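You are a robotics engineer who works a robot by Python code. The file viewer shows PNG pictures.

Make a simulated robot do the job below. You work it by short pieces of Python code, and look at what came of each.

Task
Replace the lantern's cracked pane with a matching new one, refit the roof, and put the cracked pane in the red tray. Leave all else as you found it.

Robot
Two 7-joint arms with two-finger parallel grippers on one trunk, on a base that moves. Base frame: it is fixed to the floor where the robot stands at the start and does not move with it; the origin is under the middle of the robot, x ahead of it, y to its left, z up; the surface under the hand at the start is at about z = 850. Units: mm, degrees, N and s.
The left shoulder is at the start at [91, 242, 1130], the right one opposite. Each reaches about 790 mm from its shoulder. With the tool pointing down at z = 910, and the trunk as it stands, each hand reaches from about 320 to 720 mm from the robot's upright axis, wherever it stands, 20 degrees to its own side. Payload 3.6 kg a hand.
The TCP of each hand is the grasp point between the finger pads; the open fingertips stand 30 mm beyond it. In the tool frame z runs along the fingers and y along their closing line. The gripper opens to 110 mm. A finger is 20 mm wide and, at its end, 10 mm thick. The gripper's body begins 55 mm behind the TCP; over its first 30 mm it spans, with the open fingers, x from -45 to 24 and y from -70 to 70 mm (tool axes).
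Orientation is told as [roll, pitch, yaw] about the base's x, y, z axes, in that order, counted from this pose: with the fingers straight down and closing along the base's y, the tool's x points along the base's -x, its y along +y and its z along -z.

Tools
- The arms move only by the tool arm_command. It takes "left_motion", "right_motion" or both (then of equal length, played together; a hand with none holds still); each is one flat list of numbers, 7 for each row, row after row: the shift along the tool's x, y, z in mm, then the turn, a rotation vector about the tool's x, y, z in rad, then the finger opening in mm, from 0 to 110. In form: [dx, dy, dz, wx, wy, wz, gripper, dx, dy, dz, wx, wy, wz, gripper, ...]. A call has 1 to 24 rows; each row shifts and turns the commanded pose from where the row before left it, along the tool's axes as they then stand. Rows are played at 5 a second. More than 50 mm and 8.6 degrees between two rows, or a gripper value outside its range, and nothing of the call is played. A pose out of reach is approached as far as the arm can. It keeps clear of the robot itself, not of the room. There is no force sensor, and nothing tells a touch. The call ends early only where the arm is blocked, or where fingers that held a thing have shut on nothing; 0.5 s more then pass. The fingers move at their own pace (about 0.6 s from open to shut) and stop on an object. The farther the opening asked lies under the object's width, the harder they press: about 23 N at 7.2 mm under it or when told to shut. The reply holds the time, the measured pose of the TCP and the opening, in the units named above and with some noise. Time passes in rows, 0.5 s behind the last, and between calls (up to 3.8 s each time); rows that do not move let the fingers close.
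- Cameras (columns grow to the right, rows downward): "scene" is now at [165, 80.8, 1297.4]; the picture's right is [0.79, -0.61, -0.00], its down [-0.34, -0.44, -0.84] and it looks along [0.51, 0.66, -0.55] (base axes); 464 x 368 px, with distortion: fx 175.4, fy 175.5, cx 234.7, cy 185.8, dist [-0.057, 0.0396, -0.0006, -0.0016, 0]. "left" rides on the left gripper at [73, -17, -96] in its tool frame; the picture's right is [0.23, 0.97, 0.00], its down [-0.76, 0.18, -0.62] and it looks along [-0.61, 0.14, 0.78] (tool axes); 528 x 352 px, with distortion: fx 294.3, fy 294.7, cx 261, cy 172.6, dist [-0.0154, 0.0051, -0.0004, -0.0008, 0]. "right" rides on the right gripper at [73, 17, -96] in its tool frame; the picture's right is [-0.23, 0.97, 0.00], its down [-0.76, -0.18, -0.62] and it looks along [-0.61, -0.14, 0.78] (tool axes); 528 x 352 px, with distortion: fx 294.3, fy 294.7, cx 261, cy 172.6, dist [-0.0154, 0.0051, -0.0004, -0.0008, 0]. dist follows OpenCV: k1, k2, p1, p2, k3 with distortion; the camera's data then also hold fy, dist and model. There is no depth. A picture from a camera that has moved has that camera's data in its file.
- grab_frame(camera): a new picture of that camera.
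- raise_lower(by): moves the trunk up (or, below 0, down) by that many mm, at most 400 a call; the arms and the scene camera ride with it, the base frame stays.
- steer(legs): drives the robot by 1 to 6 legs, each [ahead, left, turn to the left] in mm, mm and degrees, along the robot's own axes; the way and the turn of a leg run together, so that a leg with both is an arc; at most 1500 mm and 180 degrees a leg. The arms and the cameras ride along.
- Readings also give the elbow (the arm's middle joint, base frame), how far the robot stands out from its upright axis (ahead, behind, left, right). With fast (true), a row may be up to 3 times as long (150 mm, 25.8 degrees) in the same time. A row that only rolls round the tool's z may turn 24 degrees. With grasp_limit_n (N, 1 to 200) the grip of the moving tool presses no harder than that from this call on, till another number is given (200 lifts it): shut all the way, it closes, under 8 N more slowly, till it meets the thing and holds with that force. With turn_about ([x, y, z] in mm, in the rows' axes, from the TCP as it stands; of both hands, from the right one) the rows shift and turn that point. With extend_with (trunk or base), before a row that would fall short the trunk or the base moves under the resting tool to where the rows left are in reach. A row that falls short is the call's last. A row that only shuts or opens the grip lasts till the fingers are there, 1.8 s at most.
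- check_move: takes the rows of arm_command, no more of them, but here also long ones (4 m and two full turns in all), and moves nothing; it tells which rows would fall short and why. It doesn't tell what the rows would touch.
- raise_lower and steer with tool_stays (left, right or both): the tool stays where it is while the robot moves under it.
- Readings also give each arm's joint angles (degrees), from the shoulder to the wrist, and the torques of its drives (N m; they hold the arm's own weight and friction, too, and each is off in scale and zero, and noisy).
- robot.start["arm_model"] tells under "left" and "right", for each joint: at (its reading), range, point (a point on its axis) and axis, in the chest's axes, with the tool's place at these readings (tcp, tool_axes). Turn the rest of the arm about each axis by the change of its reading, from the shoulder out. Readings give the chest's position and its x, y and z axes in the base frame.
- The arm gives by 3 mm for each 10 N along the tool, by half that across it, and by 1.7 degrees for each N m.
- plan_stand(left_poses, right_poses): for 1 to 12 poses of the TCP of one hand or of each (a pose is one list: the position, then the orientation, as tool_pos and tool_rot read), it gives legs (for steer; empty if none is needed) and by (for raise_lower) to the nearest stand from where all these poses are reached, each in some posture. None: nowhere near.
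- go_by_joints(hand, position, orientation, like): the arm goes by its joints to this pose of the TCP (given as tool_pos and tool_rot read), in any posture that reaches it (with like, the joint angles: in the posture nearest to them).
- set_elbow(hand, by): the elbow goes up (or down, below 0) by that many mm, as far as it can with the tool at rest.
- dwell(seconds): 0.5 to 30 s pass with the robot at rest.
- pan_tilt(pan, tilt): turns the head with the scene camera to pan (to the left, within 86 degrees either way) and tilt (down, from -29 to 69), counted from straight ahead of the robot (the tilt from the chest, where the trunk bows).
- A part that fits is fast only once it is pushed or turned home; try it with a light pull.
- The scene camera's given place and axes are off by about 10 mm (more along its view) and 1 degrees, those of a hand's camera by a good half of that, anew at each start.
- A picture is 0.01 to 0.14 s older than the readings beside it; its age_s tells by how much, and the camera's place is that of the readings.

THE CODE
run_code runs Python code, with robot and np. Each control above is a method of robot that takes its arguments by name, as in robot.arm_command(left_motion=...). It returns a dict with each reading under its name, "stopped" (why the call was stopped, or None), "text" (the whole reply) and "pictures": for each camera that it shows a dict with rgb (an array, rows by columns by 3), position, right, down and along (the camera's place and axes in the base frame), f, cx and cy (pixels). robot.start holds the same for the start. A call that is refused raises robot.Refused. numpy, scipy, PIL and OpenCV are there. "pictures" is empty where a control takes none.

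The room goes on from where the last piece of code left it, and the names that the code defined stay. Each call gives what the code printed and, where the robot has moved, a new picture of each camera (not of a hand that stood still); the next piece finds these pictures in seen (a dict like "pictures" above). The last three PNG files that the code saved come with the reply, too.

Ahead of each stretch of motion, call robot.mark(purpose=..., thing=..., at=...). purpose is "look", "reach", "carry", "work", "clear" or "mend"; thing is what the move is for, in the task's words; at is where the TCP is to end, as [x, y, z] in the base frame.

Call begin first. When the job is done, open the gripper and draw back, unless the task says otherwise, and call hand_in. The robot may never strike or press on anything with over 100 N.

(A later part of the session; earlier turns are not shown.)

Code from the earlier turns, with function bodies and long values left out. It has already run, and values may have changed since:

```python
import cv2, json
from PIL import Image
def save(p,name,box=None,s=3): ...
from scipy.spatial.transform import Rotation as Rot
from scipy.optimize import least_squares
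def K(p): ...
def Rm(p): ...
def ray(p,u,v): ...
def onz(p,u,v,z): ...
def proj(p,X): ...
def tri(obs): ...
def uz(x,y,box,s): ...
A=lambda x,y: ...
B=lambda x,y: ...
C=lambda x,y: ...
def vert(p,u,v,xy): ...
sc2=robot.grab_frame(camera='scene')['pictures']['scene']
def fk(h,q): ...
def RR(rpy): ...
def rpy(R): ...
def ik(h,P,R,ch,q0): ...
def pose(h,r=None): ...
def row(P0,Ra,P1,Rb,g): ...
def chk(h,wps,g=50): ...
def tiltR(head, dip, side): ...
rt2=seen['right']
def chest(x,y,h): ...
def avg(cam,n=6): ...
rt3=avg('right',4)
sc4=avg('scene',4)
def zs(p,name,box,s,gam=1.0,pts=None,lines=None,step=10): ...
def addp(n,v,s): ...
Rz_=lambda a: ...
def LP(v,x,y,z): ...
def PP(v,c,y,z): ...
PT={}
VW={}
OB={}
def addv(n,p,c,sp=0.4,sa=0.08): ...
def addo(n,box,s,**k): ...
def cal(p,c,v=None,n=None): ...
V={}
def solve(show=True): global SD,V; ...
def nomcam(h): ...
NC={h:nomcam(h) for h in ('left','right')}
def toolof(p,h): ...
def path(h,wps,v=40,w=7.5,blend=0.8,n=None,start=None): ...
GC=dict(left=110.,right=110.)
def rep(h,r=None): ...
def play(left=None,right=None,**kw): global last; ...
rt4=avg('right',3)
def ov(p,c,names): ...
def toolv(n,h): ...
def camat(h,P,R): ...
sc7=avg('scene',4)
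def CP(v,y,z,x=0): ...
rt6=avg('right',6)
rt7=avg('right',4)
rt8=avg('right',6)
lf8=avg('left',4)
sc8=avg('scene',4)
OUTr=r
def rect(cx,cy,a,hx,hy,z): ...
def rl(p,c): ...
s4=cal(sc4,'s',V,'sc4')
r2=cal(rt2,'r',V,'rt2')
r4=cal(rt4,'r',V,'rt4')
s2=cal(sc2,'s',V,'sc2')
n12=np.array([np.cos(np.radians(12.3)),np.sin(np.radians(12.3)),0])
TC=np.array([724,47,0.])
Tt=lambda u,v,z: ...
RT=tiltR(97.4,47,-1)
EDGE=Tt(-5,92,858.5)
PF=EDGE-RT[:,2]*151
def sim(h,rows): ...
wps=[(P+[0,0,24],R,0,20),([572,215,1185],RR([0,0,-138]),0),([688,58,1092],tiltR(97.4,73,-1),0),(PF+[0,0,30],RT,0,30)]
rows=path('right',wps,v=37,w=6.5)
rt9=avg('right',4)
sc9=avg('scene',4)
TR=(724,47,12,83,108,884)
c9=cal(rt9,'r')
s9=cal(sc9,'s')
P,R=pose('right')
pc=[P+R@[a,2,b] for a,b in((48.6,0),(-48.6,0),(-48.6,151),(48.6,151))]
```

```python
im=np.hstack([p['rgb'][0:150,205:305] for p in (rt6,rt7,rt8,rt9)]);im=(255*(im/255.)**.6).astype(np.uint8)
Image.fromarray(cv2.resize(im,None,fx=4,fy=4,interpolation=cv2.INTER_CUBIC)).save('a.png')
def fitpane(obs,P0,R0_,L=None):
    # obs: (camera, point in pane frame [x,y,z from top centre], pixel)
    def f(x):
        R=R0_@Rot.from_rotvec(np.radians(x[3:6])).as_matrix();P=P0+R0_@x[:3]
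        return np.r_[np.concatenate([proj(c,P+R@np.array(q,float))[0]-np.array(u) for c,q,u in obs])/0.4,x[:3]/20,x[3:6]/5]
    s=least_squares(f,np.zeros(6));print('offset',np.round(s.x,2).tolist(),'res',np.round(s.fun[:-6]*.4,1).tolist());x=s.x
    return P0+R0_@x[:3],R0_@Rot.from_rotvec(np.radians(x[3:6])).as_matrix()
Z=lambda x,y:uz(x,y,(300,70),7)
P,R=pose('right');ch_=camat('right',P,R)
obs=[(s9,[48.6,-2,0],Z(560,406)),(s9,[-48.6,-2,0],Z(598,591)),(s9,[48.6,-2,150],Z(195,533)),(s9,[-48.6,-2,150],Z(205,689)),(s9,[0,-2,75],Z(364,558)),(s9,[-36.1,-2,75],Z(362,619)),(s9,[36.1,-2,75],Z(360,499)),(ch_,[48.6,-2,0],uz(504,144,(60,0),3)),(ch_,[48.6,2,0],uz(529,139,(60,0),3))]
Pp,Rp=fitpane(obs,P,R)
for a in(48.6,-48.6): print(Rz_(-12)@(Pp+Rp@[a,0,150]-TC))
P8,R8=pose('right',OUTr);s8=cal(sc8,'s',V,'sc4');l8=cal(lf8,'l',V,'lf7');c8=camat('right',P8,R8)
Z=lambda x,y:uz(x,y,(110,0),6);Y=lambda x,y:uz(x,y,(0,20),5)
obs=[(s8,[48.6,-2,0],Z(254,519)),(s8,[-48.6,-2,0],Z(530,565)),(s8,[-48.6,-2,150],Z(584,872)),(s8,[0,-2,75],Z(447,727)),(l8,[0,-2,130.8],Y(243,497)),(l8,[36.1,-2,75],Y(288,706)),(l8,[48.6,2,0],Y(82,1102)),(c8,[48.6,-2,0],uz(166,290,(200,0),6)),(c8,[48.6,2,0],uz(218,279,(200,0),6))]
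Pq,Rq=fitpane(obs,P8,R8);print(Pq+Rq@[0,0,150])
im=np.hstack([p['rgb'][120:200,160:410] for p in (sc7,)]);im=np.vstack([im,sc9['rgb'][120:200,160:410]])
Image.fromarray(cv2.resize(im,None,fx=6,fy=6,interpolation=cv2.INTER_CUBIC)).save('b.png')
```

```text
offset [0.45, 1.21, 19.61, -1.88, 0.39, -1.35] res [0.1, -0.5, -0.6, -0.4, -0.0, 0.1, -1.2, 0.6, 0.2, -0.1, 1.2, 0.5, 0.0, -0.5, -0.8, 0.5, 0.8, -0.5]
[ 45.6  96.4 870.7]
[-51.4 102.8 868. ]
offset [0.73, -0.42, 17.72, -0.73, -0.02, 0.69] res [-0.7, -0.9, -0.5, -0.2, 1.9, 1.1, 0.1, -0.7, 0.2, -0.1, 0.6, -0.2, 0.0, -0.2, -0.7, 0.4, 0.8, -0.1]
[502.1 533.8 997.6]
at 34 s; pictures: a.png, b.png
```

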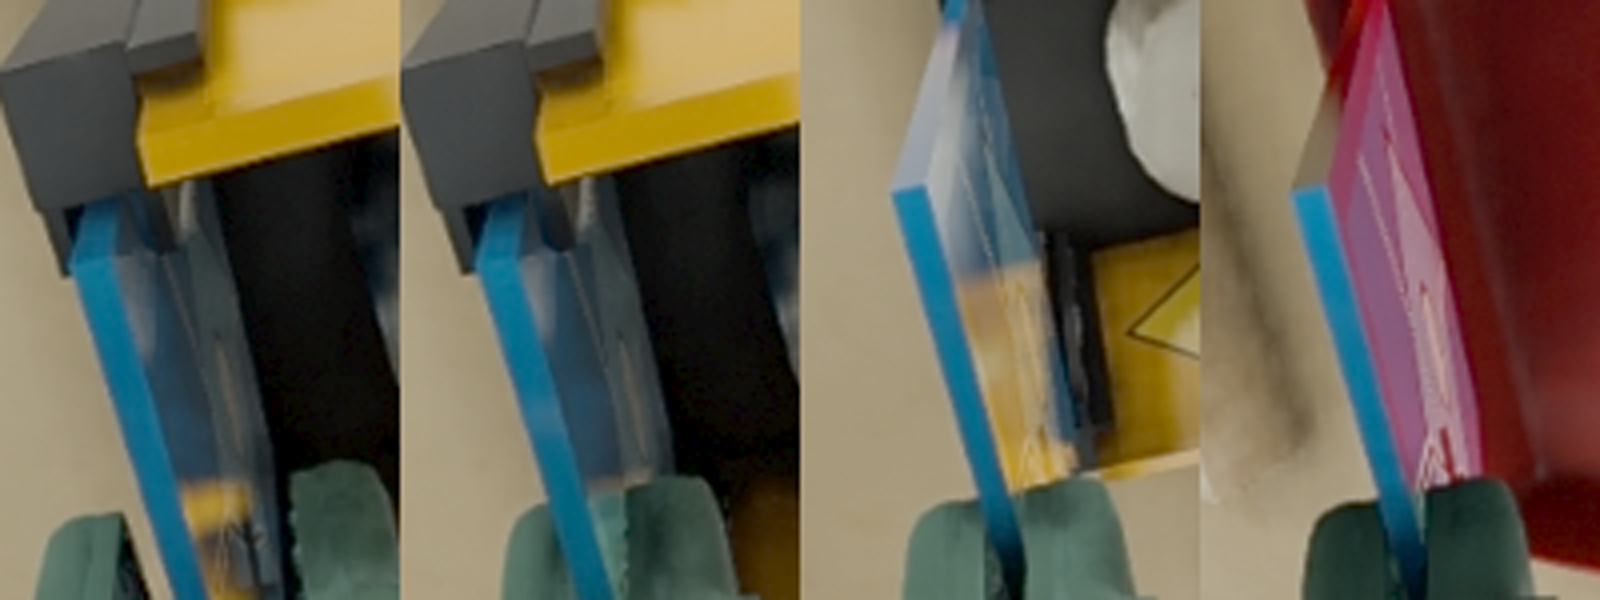

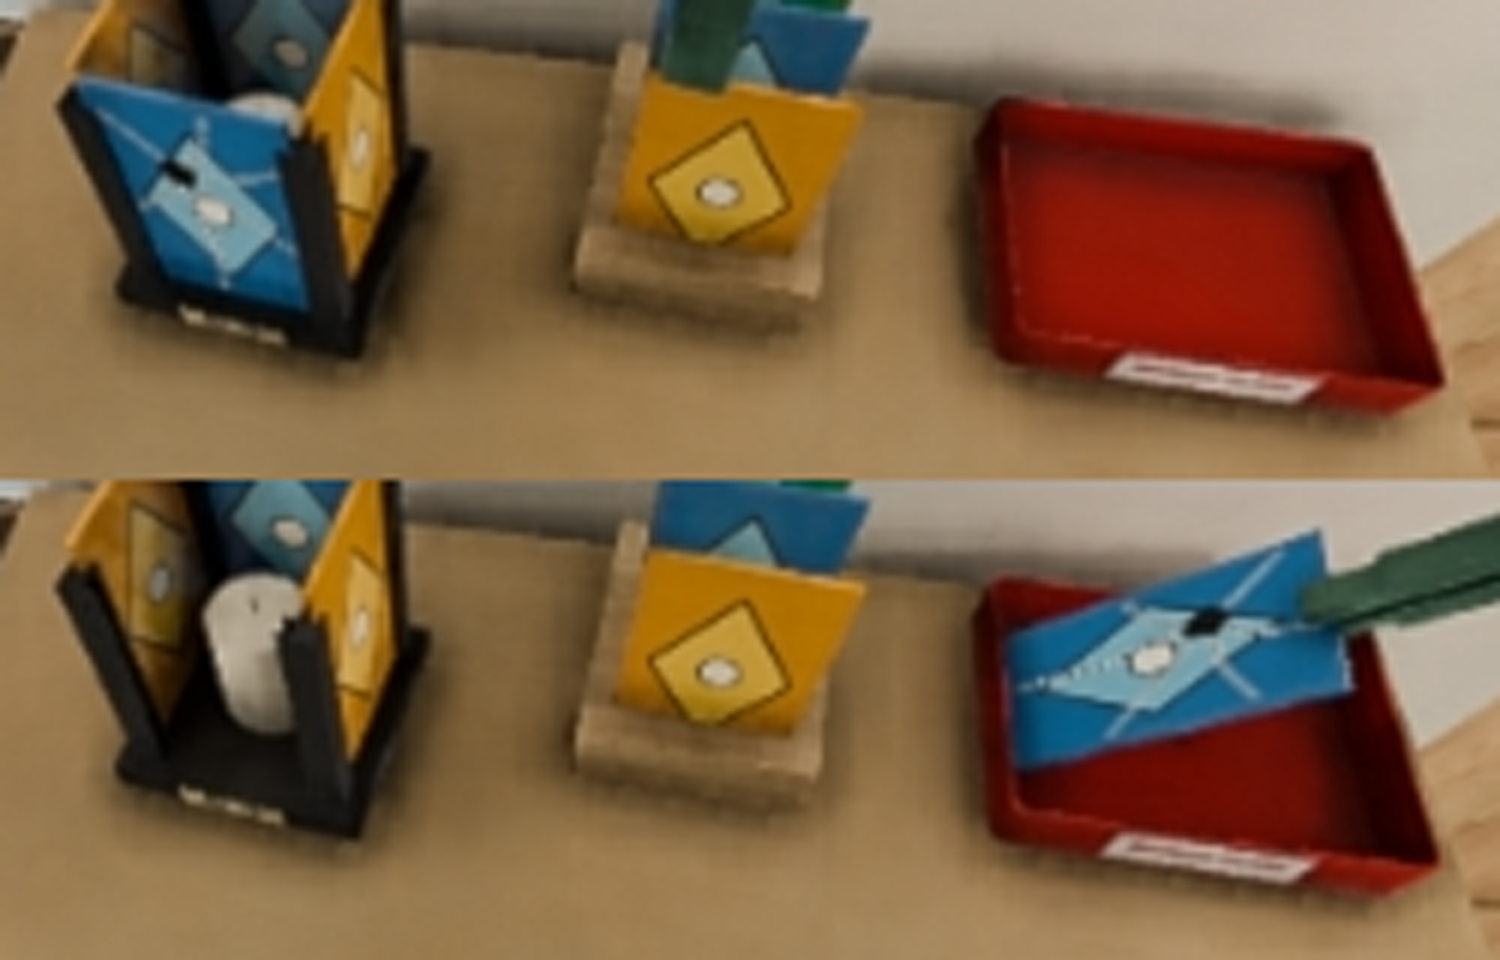

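```python
P,R=pose('right')
d=Rz_(12)@np.array([0,-8,-11.5])
r=play(right=path('right',[(P+d,None,0,9)]))
assert not r['stopped']
E=Pp+Rp@[0,0,150]+d;E[2]=856;hd=np.array([np.cos(np.radians(97.4)),np.sin(np.radians(97.4)),0])
def lay(phi,s,dip,w,back=0):
    Rr=tiltR(97.4,dip,-1);top=E-hd*(150*np.cos(np.radians(phi))+back)+[0,0,150*np.sin(np.radians(phi))]
    tip=top+s*Rr[:,2];print(Rz_(-12)@(tip-TC));return (tip-30*Rr[:,2]-w/2*Rr[:,1],Rr,w)
wps=[lay(38,12,48,24)+(16,),lay(27,12,50,24)+(16,),lay(17,12,53,24)+(16,),lay(7.6,11,55,24)+(12,),lay(7.6,11,55,24,12)+(7,)]
GC['right']=24
rows=path('right',wps);print(len(rows),np.array(rows[:3]))
r=play(right=rows)
zs(avg('right',3),'a.png',(60,0,460,260),3,0.7);zs(avg('scene',3),'b.png',(300,70,464,210),7,0.7)
```

```text
right t=34.8 pos [713.7, 27.9, 987.0] rot [-43.3, 0.2, -172.5] grip 3.1
   q [88.9, 75.2, -100.8, 78.5, -63.9, 77.5, -23.0] tau [11.06, 1.64, 7.94, 0.06, 0.77, 0.31, 0.0] stopped None
[-11.8 -18.2 939.4]
[-13.  -33.9 914.9]
[-13.8 -44.2 890.3]
[-14.3 -50.3 866.8]
[-15.3 -62.2 866.8]
11 [[ 0.5  4.1  0.8 -0.  -0.   0.  24. ]
 [ 1.2 11.8  2.3 -0.  -0.   0.  24. ]
 [ 0.7 14.2  3.6 -0.  -0.   0.  24. ]]
right t=37.3 pos [722.3, -24.4, 895.9] rot [-35.1, -0.1, -172.6] grip 23.9
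   q [81.4, 69.6, -106.1, 64.9, -61.9, 73.6, -33.0] tau [10.45, 2.75, 5.95, -0.91, 0.49, 0.31, 0.03] stopped None
at 37 s; pictures: scene, right, a.png, b.png
```

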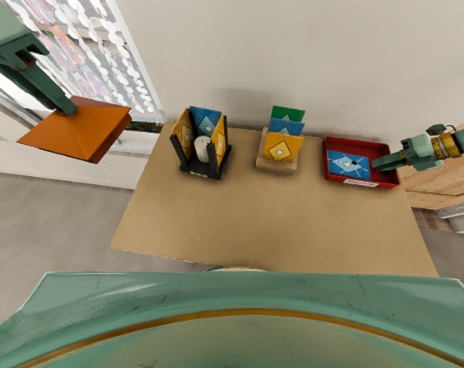

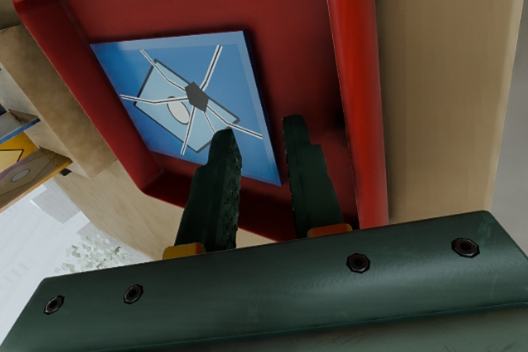

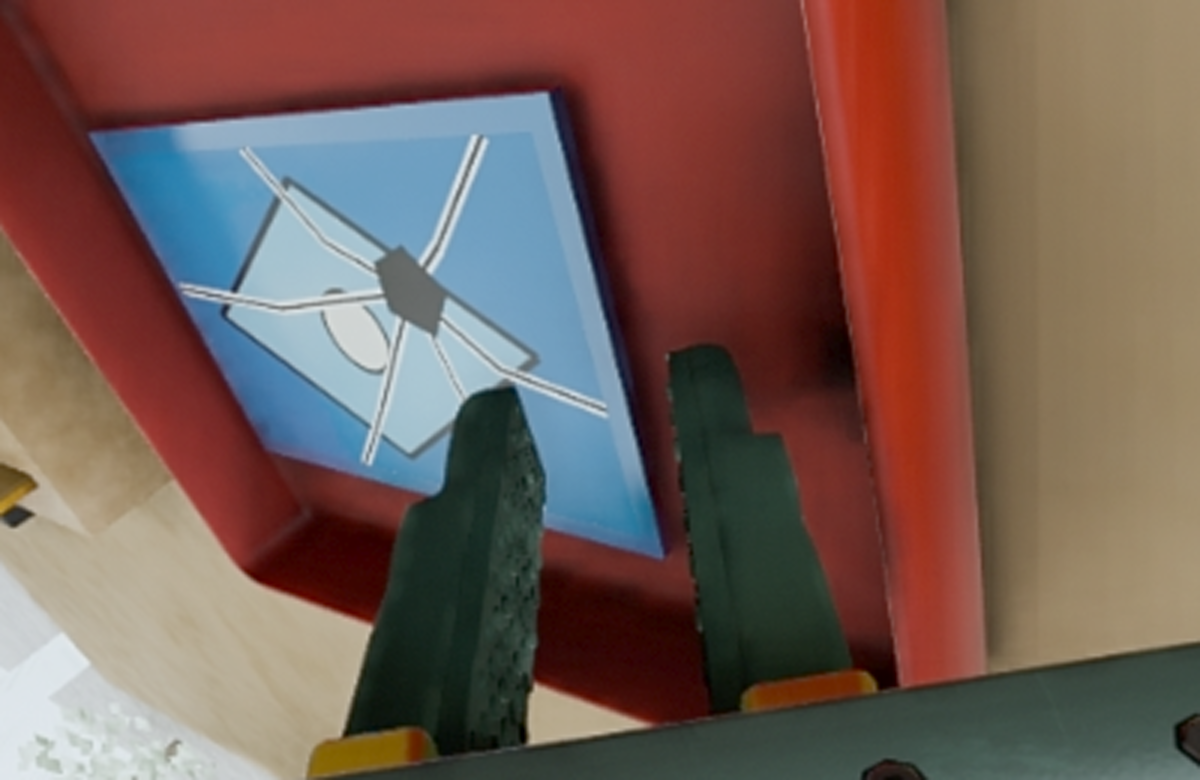

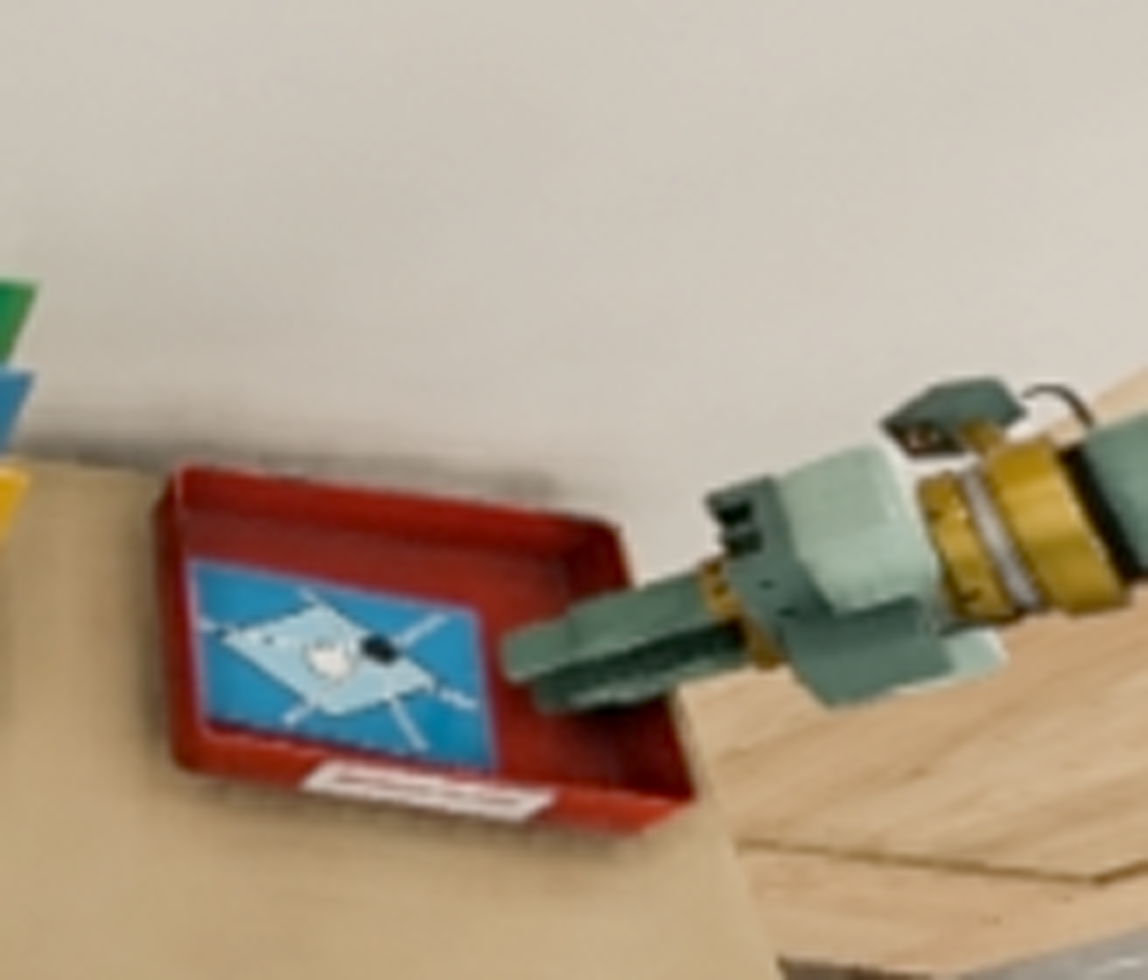

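```python
c0=cal(NC['right'],'r',V,'tr')
for off in (0,8,12,15): print(off,proj(c0,[[48.6-off,2,138],[48.6-off,-2,138],[50-off,3.6,146]]).ravel())
OFF=13
top=PP(V,'B',OFF,V['h'])+Rz_(8.2)@[7.5,0,0];print(top)
P,R=pose('right')
wps=[(P-R[:,2]*12+[0,0,35],R,24,22),([690,110,1050],tiltR(97.4,80,-1)@Rot.from_rotvec([0,0,-np.radians(25)]).as_matrix(),28),(top+[0,0,68],RR([0,0,8.2-90]),30)]
rows=path('right',wps,v=40,w=8);print(len(rows))
for P_,R_ in sim('right',rows)[::2]: print(P_,P_+R_@[0,0,30],round((P_+R_@[100,17,-105])@n12))
robot.mark(purpose="reach",thing="matching new blue pane",at=(top-[0,0,12]).tolist())
r=play(right=rows)
rt10=avg('right',6)
zs(rt10,'a.png',(130,0,400,220),5,0.7,pts=ov(rt10,'r',[a for a in PT if a[0] in 'YBG']))
```

```text
0 [246.5  -1.2 241.    0.2 248.5  -5.7]
8 [249.4  11.2 244.   12.6 251.2   6.5]
12 [250.7  17.2 245.4  18.6 252.6  12.4]
15 [251.7  21.6 246.5  23.  253.5  16.8]
[ 666.9  328.3 1005.8]
17
[722.4 -25.4 902.4] [720.2  -8.3 877.8] 794
[721.5 -23.6 942.5] [719.1  -7.  917.6] 794
[708.6  30.9 988.8] [706.3  43.  961.4] 799
[ 694.5   91.2 1035.3] [ 693.2   98.  1006.1] 798
[ 686.3  145.2 1053.8] [ 685.3  149.5 1024.2] 796
[ 680.9  196.1 1059.4] [ 679.7  199.2 1029.6] 790
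[ 675.4  247.6 1065. ] [ 674.4  249.4 1035.1] 777
[ 670.   298.6 1070.6] [ 669.6  299.2 1040.6] 758
[ 666.9  328.3 1073.8] [ 666.9  328.3 1043.8] 746
right t=41.3 pos [666.7, 329.8, 1074.8] rot [0.3, -0.1, -81.8] grip 29.8
   q [112.8, 23.6, -109.2, 82.6, -102.5, 95.9, -51.3] tau [16.55, 0.09, 7.23, -1.8, 0.05, -0.05, 0.06] stopped None
at 41 s; pictures: scene, right, a.png
```

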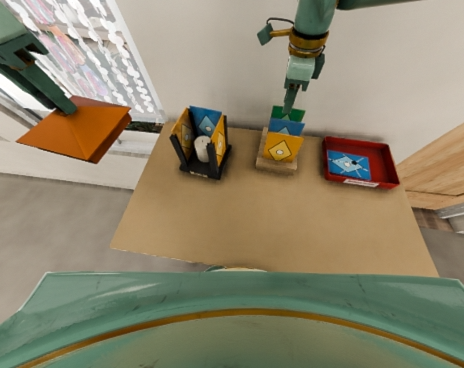

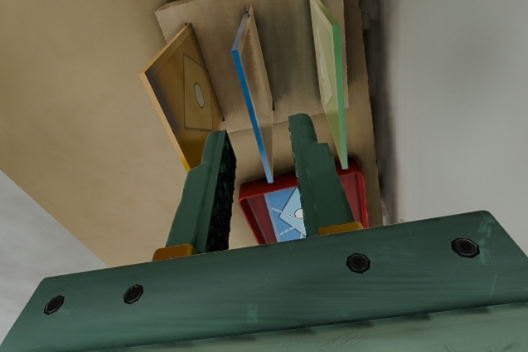

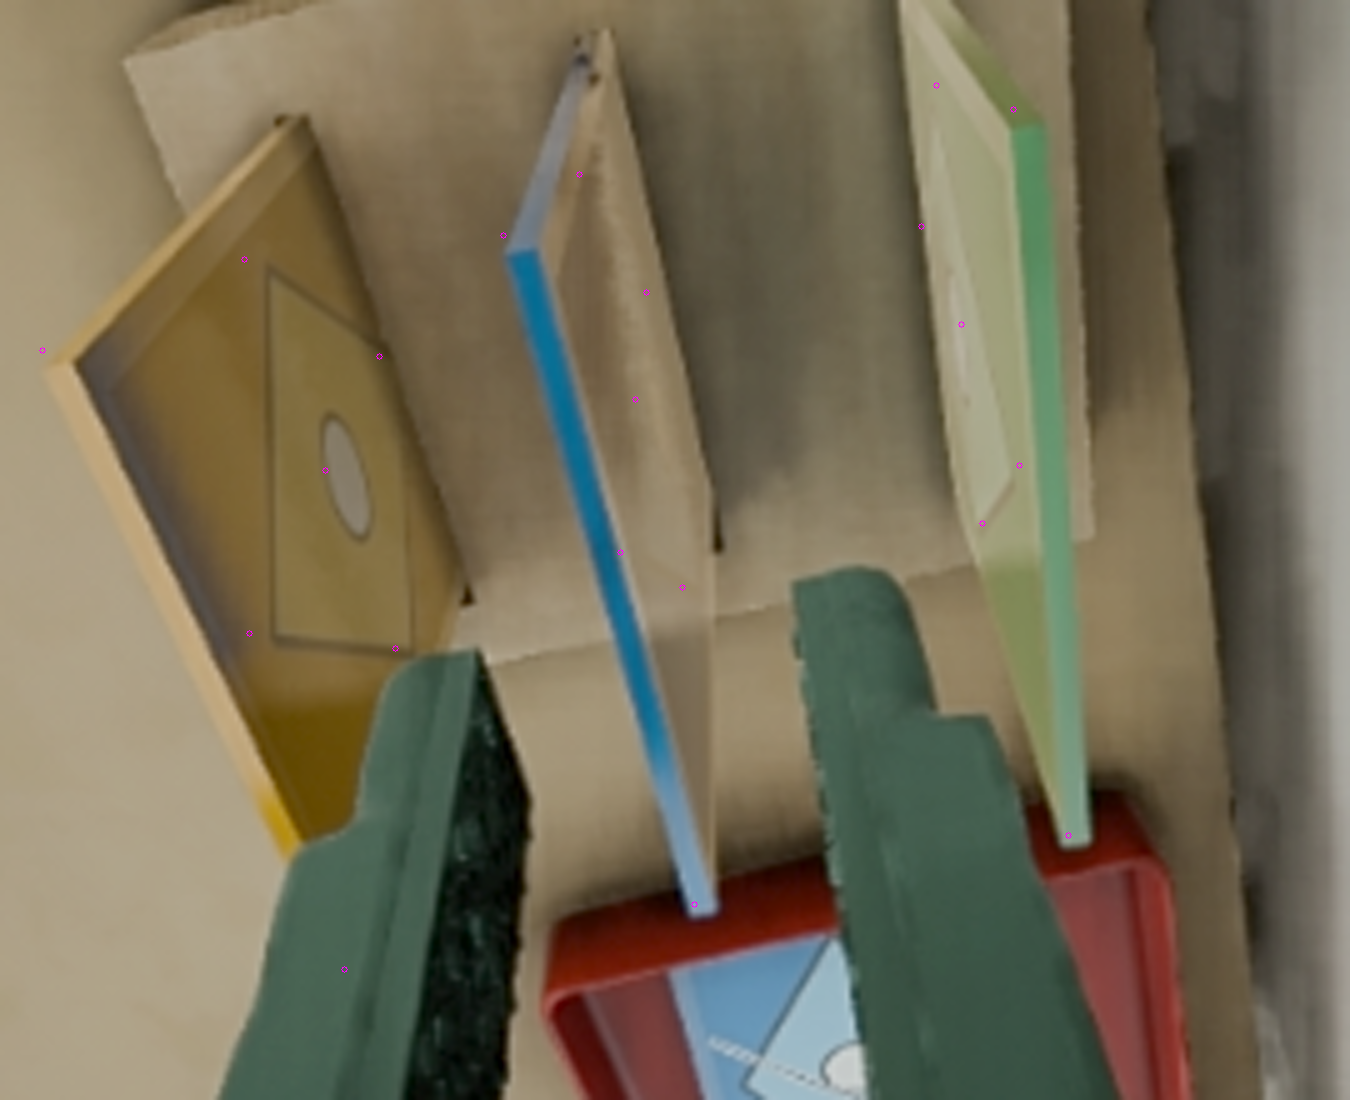

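```python
addv('rt10',rt10,'r',1.2,.15)
def PB(v,c,y,z,x): return PP(v,c,y,z)+Rz_(v['Ra'])@np.array([x,0,0])
for c in 'YBG':
    PT[c+'TLi']=lambda v,c=c:PB(v,c,v['w'],v['h'],v['th']);PT[c+'TRi']=lambda v,c=c:PB(v,c,-v['w'],v['h'],v['th'])
for n,(a,b) in dict(c=(0,0),l=(1,0),r=(-1,0),t=(0,1)).items(): PT['Yi'+n]=lambda v,a=a,b=b:PB(v,'Y',a*v['dw'],b*v['dh'],v['th']+.3)
addo('rt10',(130,0),5,BTL=(505,255),BTLi=(538,248),BTR=(691,919),BTRi=(719,914),YTL=(44,367),YTLi=(76,360),GTL=(1011,129),GTLi=(1045,122),GTR=(1063,850),GTRi=(1091,844),Yic=(346,477),Yil=(268,265),Yit=(273,638))
solve(False)
P,R=toolv('rt10','right');print(P,np.round(rpy(R),2).tolist(),{k:round(V[k],2) for k in('Bx','By','Ba','Bl','Ra','Rz','w','h','th','Lx','Ly','La')})
print(np.round(proj(cal(rt10,'r',V,'rt10'),[PT[a](V) for a in OB['rt10']])-np.array(list(OB['rt10'].values())),1).tolist())
NP=PB(V,'B',OFF,-60,V['th']/2);NP[2]=V['Rz']+V['h']-12;BY=V['Ra']+V['Ba']-90;print(NP,BY)
r=play(right=path('right',[(NP,[0,0,BY],28,28)],start=(P,R)))
rt11=avg('right',4)
c=camat('right',NP,RR([0,0,BY]))
zs(rt11,'a.png',(100,0,420,240),4,0.7,pts=proj(c,[PT[a](V) for a in('BTL','BTLi','YTL','YTLi','GTL','GTLi','Yic','Yil')]))
```

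```text
[ 667.1  327.9 1073.9] [0.34, 0.02, -81.8] {'Bx': np.float64(664.05), 'By': np.float64(314.44), 'Ba': np.float64(0.12), 'Bl': np.float64(-2.31), 'Ra': np.float64(8.03), 'Rz': np.float64(931.18), 'w': np.float64(48.56), 'h': np.float64(75.1), 'th': np.float64(3.85), 'Lx': np.float64(555.49), 'Ly': np.float64(539.26), 'La': np.float64(5.29)}
[[-0.2, 0.0], [0.0, -0.3], [0.2, -0.2], [-0.3, -0.1], [-0.2, 0.0], [-0.3, -0.1], [-0.2, 0.3], [0.4, -0.1], [0.1, -0.2], [-0.1, 0.0], [0.2, -0.0], [0.0, 0.2], [0.5, 0.4]]
[666.5 327.9 994.3] -81.84801373612044
right t=42.7 pos [667.6, 327.5, 996.0] rot [-0.3, -0.2, -82.0] grip 27.3
   q [104.0, 23.1, -110.8, 81.5, -105.6, 88.1, -47.4] tau [16.83, -0.58, 7.16, -1.37, 0.08, 0.0, 0.01] stopped None
at 43 s; pictures: scene, right, a.png
```

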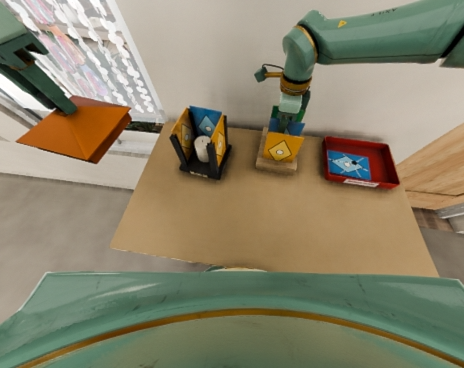

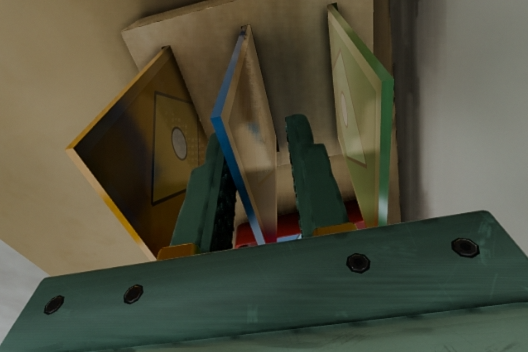

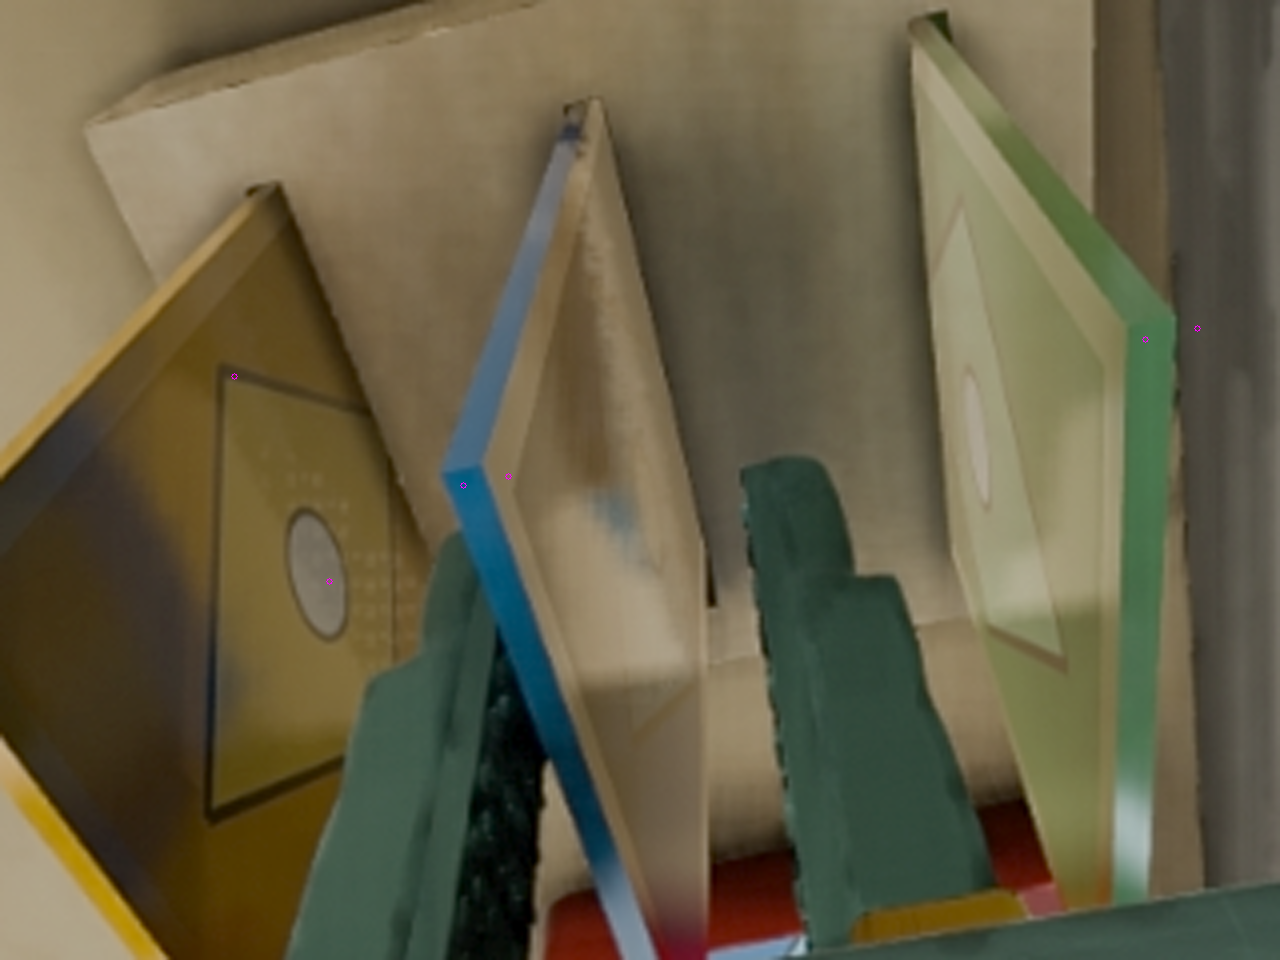

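```python
def fittool(h,obs,P0,R0_):
    def f(x):
        c=camat(h,P0+x[:3],Rot.from_rotvec(np.radians(x[3:])).as_matrix()@R0_)
        return np.r_[(proj(c,[o[0] for o in obs])-np.array([o[1] for o in obs])).ravel()/.4,x[:3]/1.5,x[3:]/.15]
    s=least_squares(f,np.zeros(6));x=s.x;P=P0+x[:3];R=Rot.from_rotvec(np.radians(x[3:])).as_matrix()@R0_
    print('tool',np.round(P,2).tolist(),np.round(rpy(R),2).tolist(),'res',np.round(s.fun[:-6]*.4,1).tolist());return P,R
Z=lambda x,y:uz(x,y,(100,0),4)
P,R=fittool('right',[(PT[a](V),Z(*q)) for a,q in dict(BTL=(441,474),BTLi=(484,465),GTL=(1127,326),GTLi=(1177,317),Yic=(317,573),Yil=(219,365),Yit=(209,823)).items()],*pose('right'))
dy=(R.T@(NP-[0,0,123]-P))[1];print(dy)
r=play(right=[[0,dy,0,0,0,0,14],[0,0,0,0,0,0,0],[0,0,0,0,0,0,0]],grasp_limit_n=30)
rt12=avg('right',3)
robot.mark(purpose="carry",thing="matching new blue pane",at=[500,547.5,1008])
P,R=pose('right')
r=play(right=path('right',[(P+[0,0,48],None,0,12)]))
rt13=avg('right',3)
def strip(ps,box,s,name='a.png',gam=.6):
    im=np.hstack([p['rgb'][box[1]:box[3],box[0]:box[2]] for p in ps]);im=(255*(im/255.)**gam).astype(np.uint8)
    Image.fromarray(cv2.resize(im,None,fx=s,fy=s,interpolation=cv2.INTER_CUBIC)).save(name)
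strip((rt12,rt13),(190,0,320,190),5)
```

```text
tool [668.23, 326.63, 994.16] [-0.1, -0.2, -81.86] res [-0.5, 0.3, -0.0, 0.1, -0.1, 0.2, 0.4, -0.3, 0.0, 0.2, 0.1, 0.5, 0.2, -1.1]
-1.301001893593652
right t=43.4 pos [666.2, 326.8, 996.6] rot [-0.3, -0.2, -81.9] grip 3.3
   q [104.1, 23.2, -110.7, 82.0, -105.7, 88.1, -47.1] tau [16.71, -0.88, 7.15, -1.75, 0.17, 0.11, -0.03] stopped None
right t=44.9 pos [666.2, 326.0, 1043.1] rot [-0.3, -0.2, -82.0] grip 3.4
   q [109.4, 23.7, -109.8, 82.7, -103.5, 93.0, -49.7] tau [17.08, -0.7, 7.39, -2.31, 0.11, 0.11, -0.04] stopped None
at 45 s; pictures: scene, right, a.png
```

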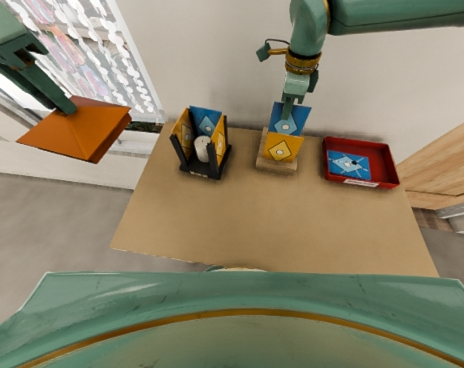

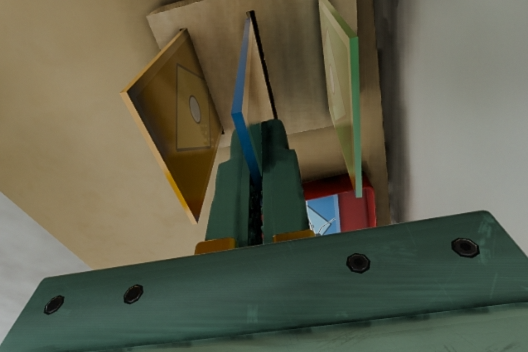

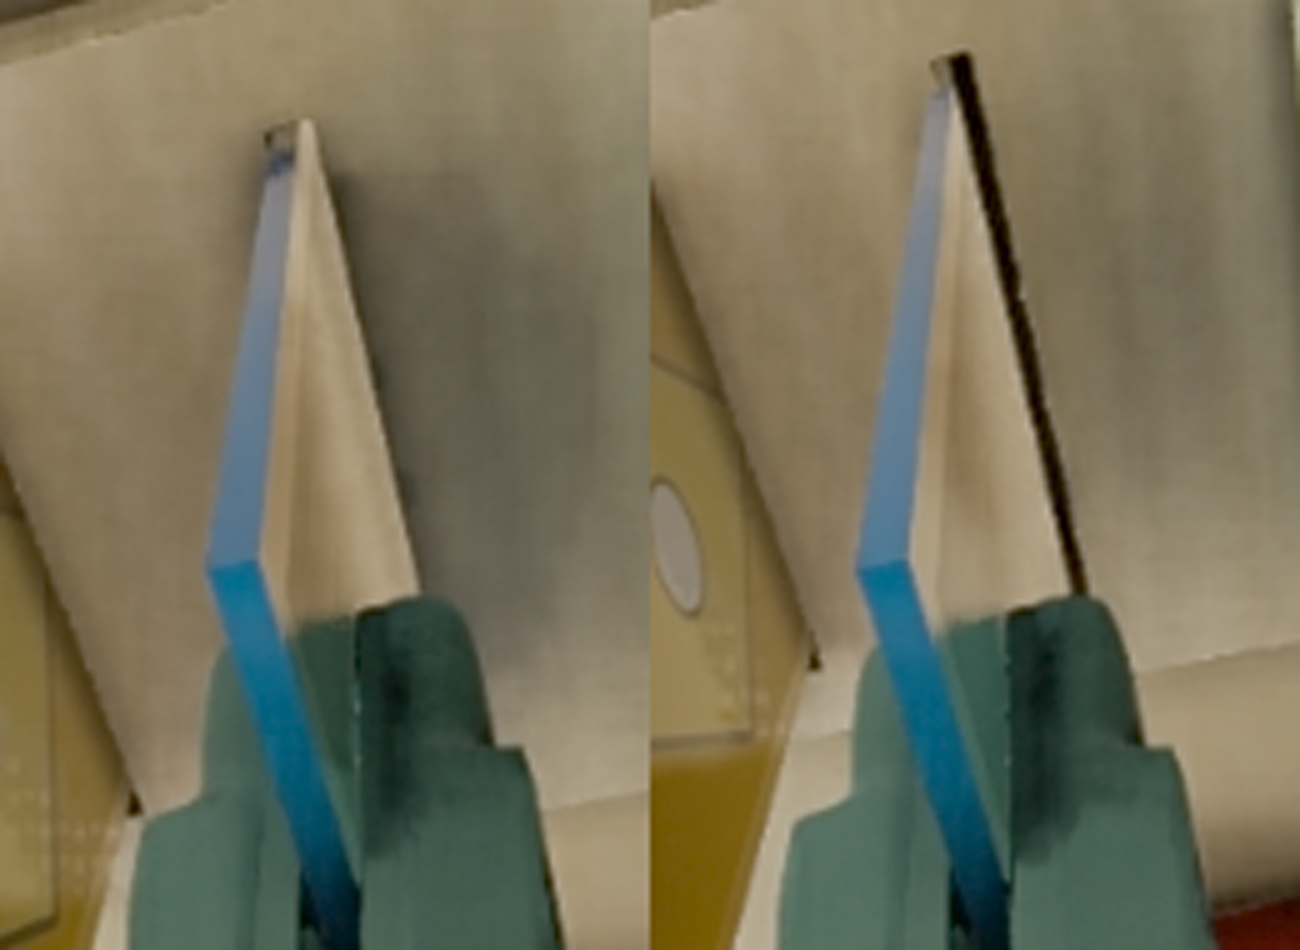

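```python
P,R=pose('right');YAW=V['La']-90
IN=LP(V,-(V['go']+V['gi'])/2,12.2,V['qz']+138);print(IN)
wps=[([P[0],P[1],1180],R,0,32),(np.r_[IN[:2],1180],[0,0,YAW],0,35),(IN+[0,0,10],None,0,12)]
rows=path('right',wps,start=(P,RR([-0.2,-0.15,-81.9])));print(len(rows))
r=play(right=rows)
rt14=avg('right',8);lf14=avg('left',6);sc14=avg('scene',6)
zs(rt14,'a.png',(215,0,415,150),6,0.55);zs(lf14,'b.png',(0,20,170,260),5,0.7);zs(sc14,'c.png',(135,55,245,190),8,0.7)
```

```text
[ 499.7  546.3 1142.1]
17
right t=49.3 pos [500.0, 547.4, 1151.9] rot [-0.1, 0.1, -84.9] grip 3.4
   q [118.9, -17.5, -101.7, 54.2, -95.7, 107.1, -39.6] tau [15.13, 3.65, 5.77, -3.42, 0.08, 0.06, -0.02] stopped None
at 49 s; pictures: scene, right, a.png, b.png, c.png
```

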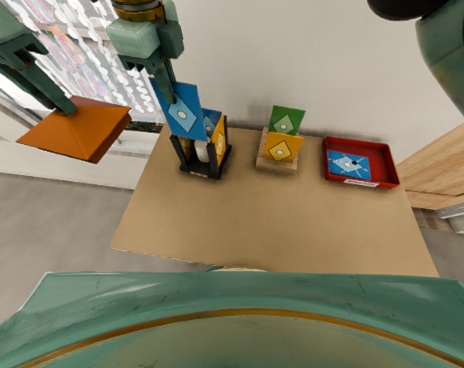

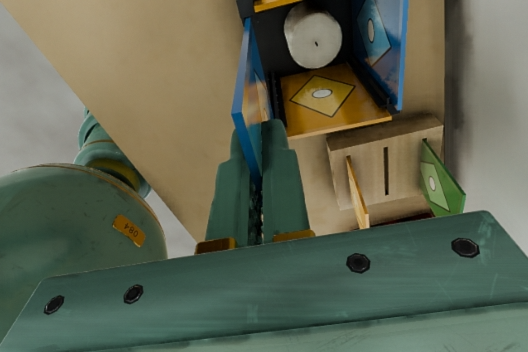

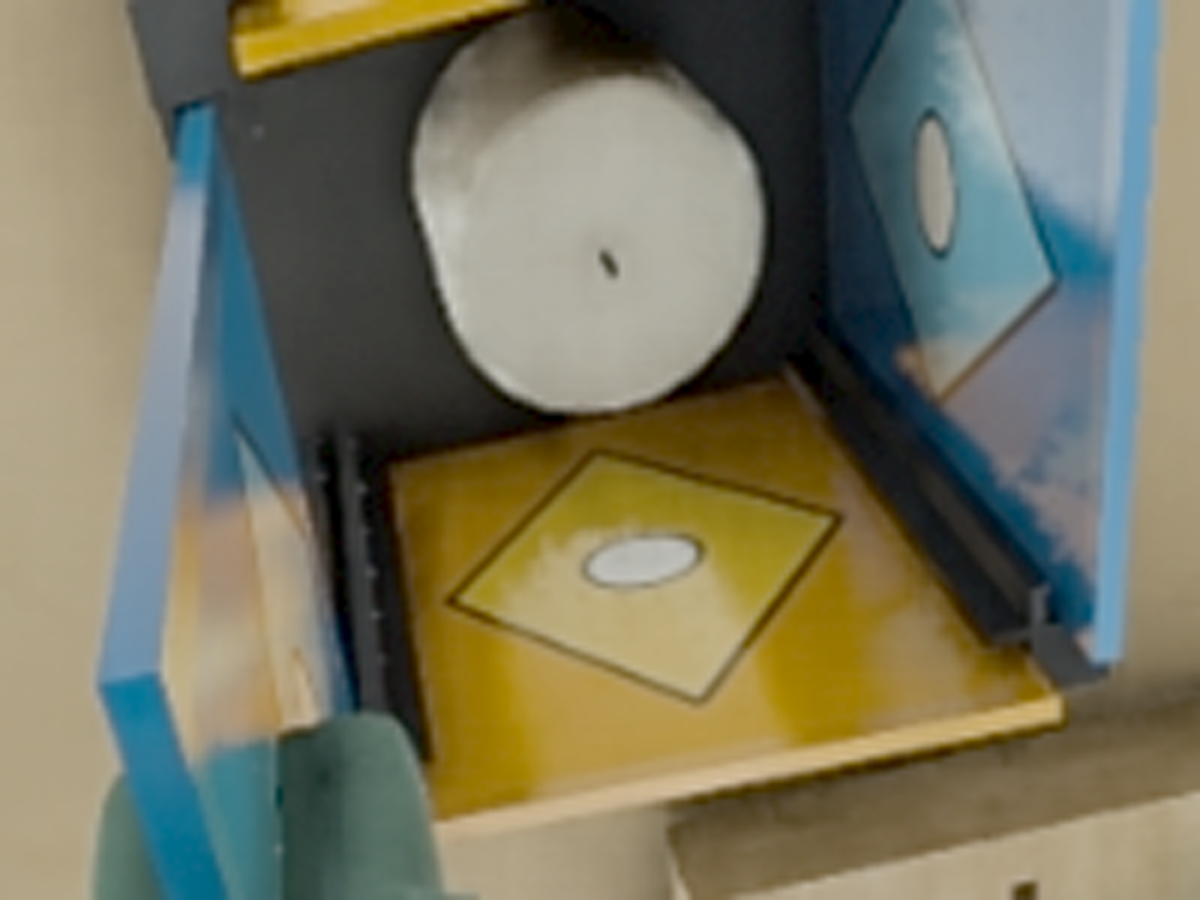

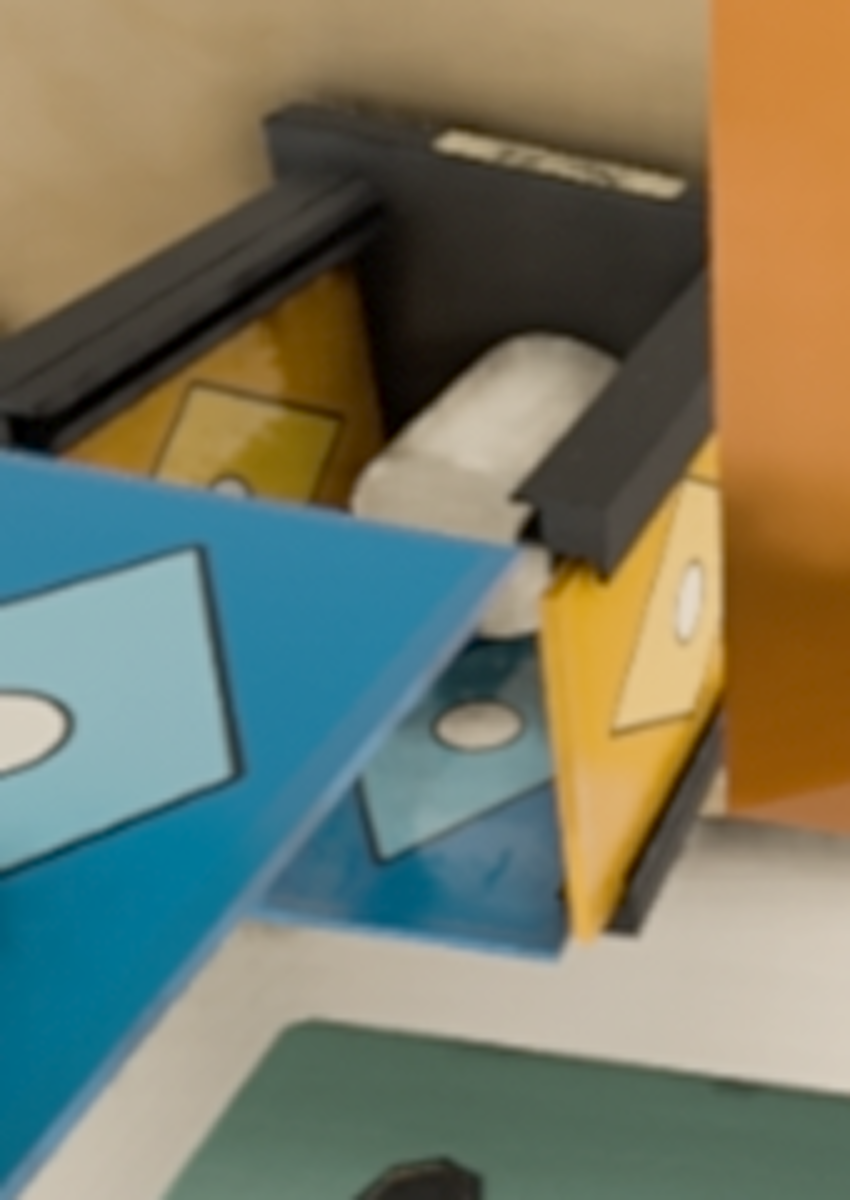

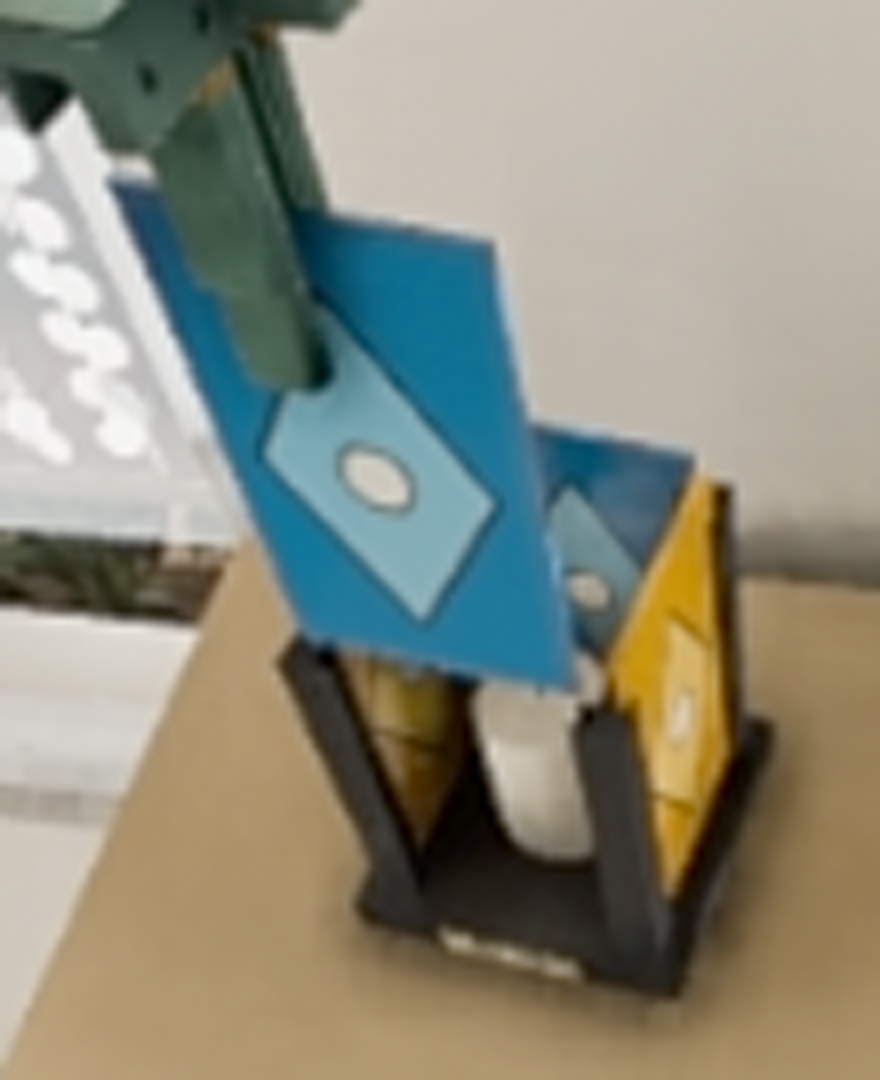

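```python
P,R=pose('right')
for n,v,s in [('nx',-54.8,3),('ny',0,3),('nz',1014,4),('na',0,.4),('nb',0,.4),('nc',0,.3)]: addp(n,v,s)
def NPt(v,x,y,z): return LP(v,*(np.array([v['nx'],v['ny'],v['nz']])+Rot.from_rotvec(np.radians([v['na'],v['nb'],v['nc']])).apply([x,y,z])))
for n,(a,b) in dict(c=(0,0),l=(1,0),r=(-1,0),t=(0,1),b=(0,-1)).items():
    PT['N'+n]=lambda v,a=a,b=b:NPt(v,-v['th']/2,a*v['dw'],v['h']+b*v['dh'])
    PT['Si'+n]=lambda v,a=a,b=b:LP(v,a*v['dw'],-v['pf']+v['th'],v['pz']+b*v['dh'])
for n,(a,b) in dict(TL=(1,2),TR=(-1,2),BL=(1,0),BR=(-1,0)).items():
    PT['N'+n]=lambda v,a=a,b=b:NPt(v,-v['th']/2,a*v['w'],b*v['h']);PT['N'+n+'i']=lambda v,a=a,b=b:NPt(v,v['th']/2,a*v['w'],b*v['h'])
addv('rt14',rt14,'r',1.2,.15);addv('lf14',lf14,'l',1.2,.15);addv('sc14',sc14,'s',1.2,.15)
addo('rt14',(215,0),6,NTL=(98,684),NTLi=(161,672),NBL=(179,112),NBLi=(213,104),Sic=(644,560),Sit=(702,705),Sib=(594,451),Sir=(447,601),Sil=(844,517),Kic=(936,182))
addo('lf14',(0,20),5,Nb=(203,545),Nl=(243,776),Uc=(689,603),Ut=(610,735),Sib=(193,382),Sil=(345,413),Kic=(478,726),Kit=(379,864),qLlo=(511,498),qLc=(608,512))
addo('sc14',(135,55),8,Nc=(376,477),Nl=(261,456),Nr=(499,503),Nb=(426,626),NTL=(106,181),NTR=(492,246),NBR=(571,692),Sc=(680,716),Kic=(587,591),qLc=(277,664))
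solve(False)
print({k:(round(V[k],2),round(SD[k],2)) for k in('nx','ny','nz','na','nb','nc','go','gi','gw','qz','w','py','Lx','Ly','La')})
for n in('rt14','lf14','sc14'): print(n,dict(zip(OB[n],np.round(proj(cal(*VW[n],V,n),[PT[a](V) for a in OB[n]])-np.array(list(OB[n].values())),1).tolist())))
zs(rt14,'a.png',(230,0,275,40),24,0.45,pts=proj(cal(rt14,'r',V,'rt14'),[PT[a](V) for a in('qLo','qLi','qLlo','qLli','NBL','NBLi')]))
```

```text
{'nx': (np.float64(-54.63), np.float64(0.39)), 'ny': (np.float64(1.06), np.float64(0.33)), 'nz': (np.float64(1013.43), np.float64(1.0)), 'na': (np.float64(0.08), np.float64(0.14)), 'nb': (np.float64(0.25), np.float64(0.14)), 'nc': (np.float64(0.15), np.float64(0.26)), 'go': (np.float64(58.51), np.float64(0.24)), 'gi': (np.float64(51.34), np.float64(0.2)), 'gw': (np.float64(49.06), np.float64(0.18)), 'qz': (np.float64(1004.31), np.float64(0.92)), 'w': (np.float64(48.55), np.float64(0.13)), 'py': (np.float64(0.14), np.float64(0.16)), 'Lx': (np.float64(555.66), np.float64(0.52)), 'Ly': (np.float64(539.43), np.float64(0.48)), 'La': (np.float64(5.22), np.float64(0.08))}
rt14 {'NTL': [-0.4, 0.3], 'NTLi': [0.4, -0.2], 'NBL': [0.4, -0.1], 'NBLi': [-0.2, -0.2], 'Sic': [-0.3, 0.0], 'Sit': [0.0, -0.1], 'Sib': [0.4, -0.1], 'Sir': [0.0, 0.4], 'Sil': [-0.2, -0.1], 'Kic': [0.1, 0.1]}
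lf14 {'Nb': [-0.2, -0.1], 'Nl': [0.0, 0.0], 'Uc': [0.3, -0.4], 'Ut': [0.0, -0.1], 'Sib': [30.1, 6.7], 'Sil': [-17.4, 44.7], 'Kic': [0.3, -0.4], 'Kit': [0.1, -0.3], 'qLlo': [0.1, -0.8], 'qLc': [-0.5, -0.0]}
sc14 {'Nc': [0.3, 0.2], 'Nl': [-0.1, -0.0], 'Nr': [0.1, -0.1], 'Nb': [-0.1, -0.1], 'NTL': [-0.2, -0.2], 'NTR': [-0.4, 0.0], 'NBR': [1.1, 0.8], 'Sc': [0.0, 0.2], 'Kic': [0.0, -0.2], 'qLc': [-0.2, -0.4]}
at 49 s; pictures: a.png
```

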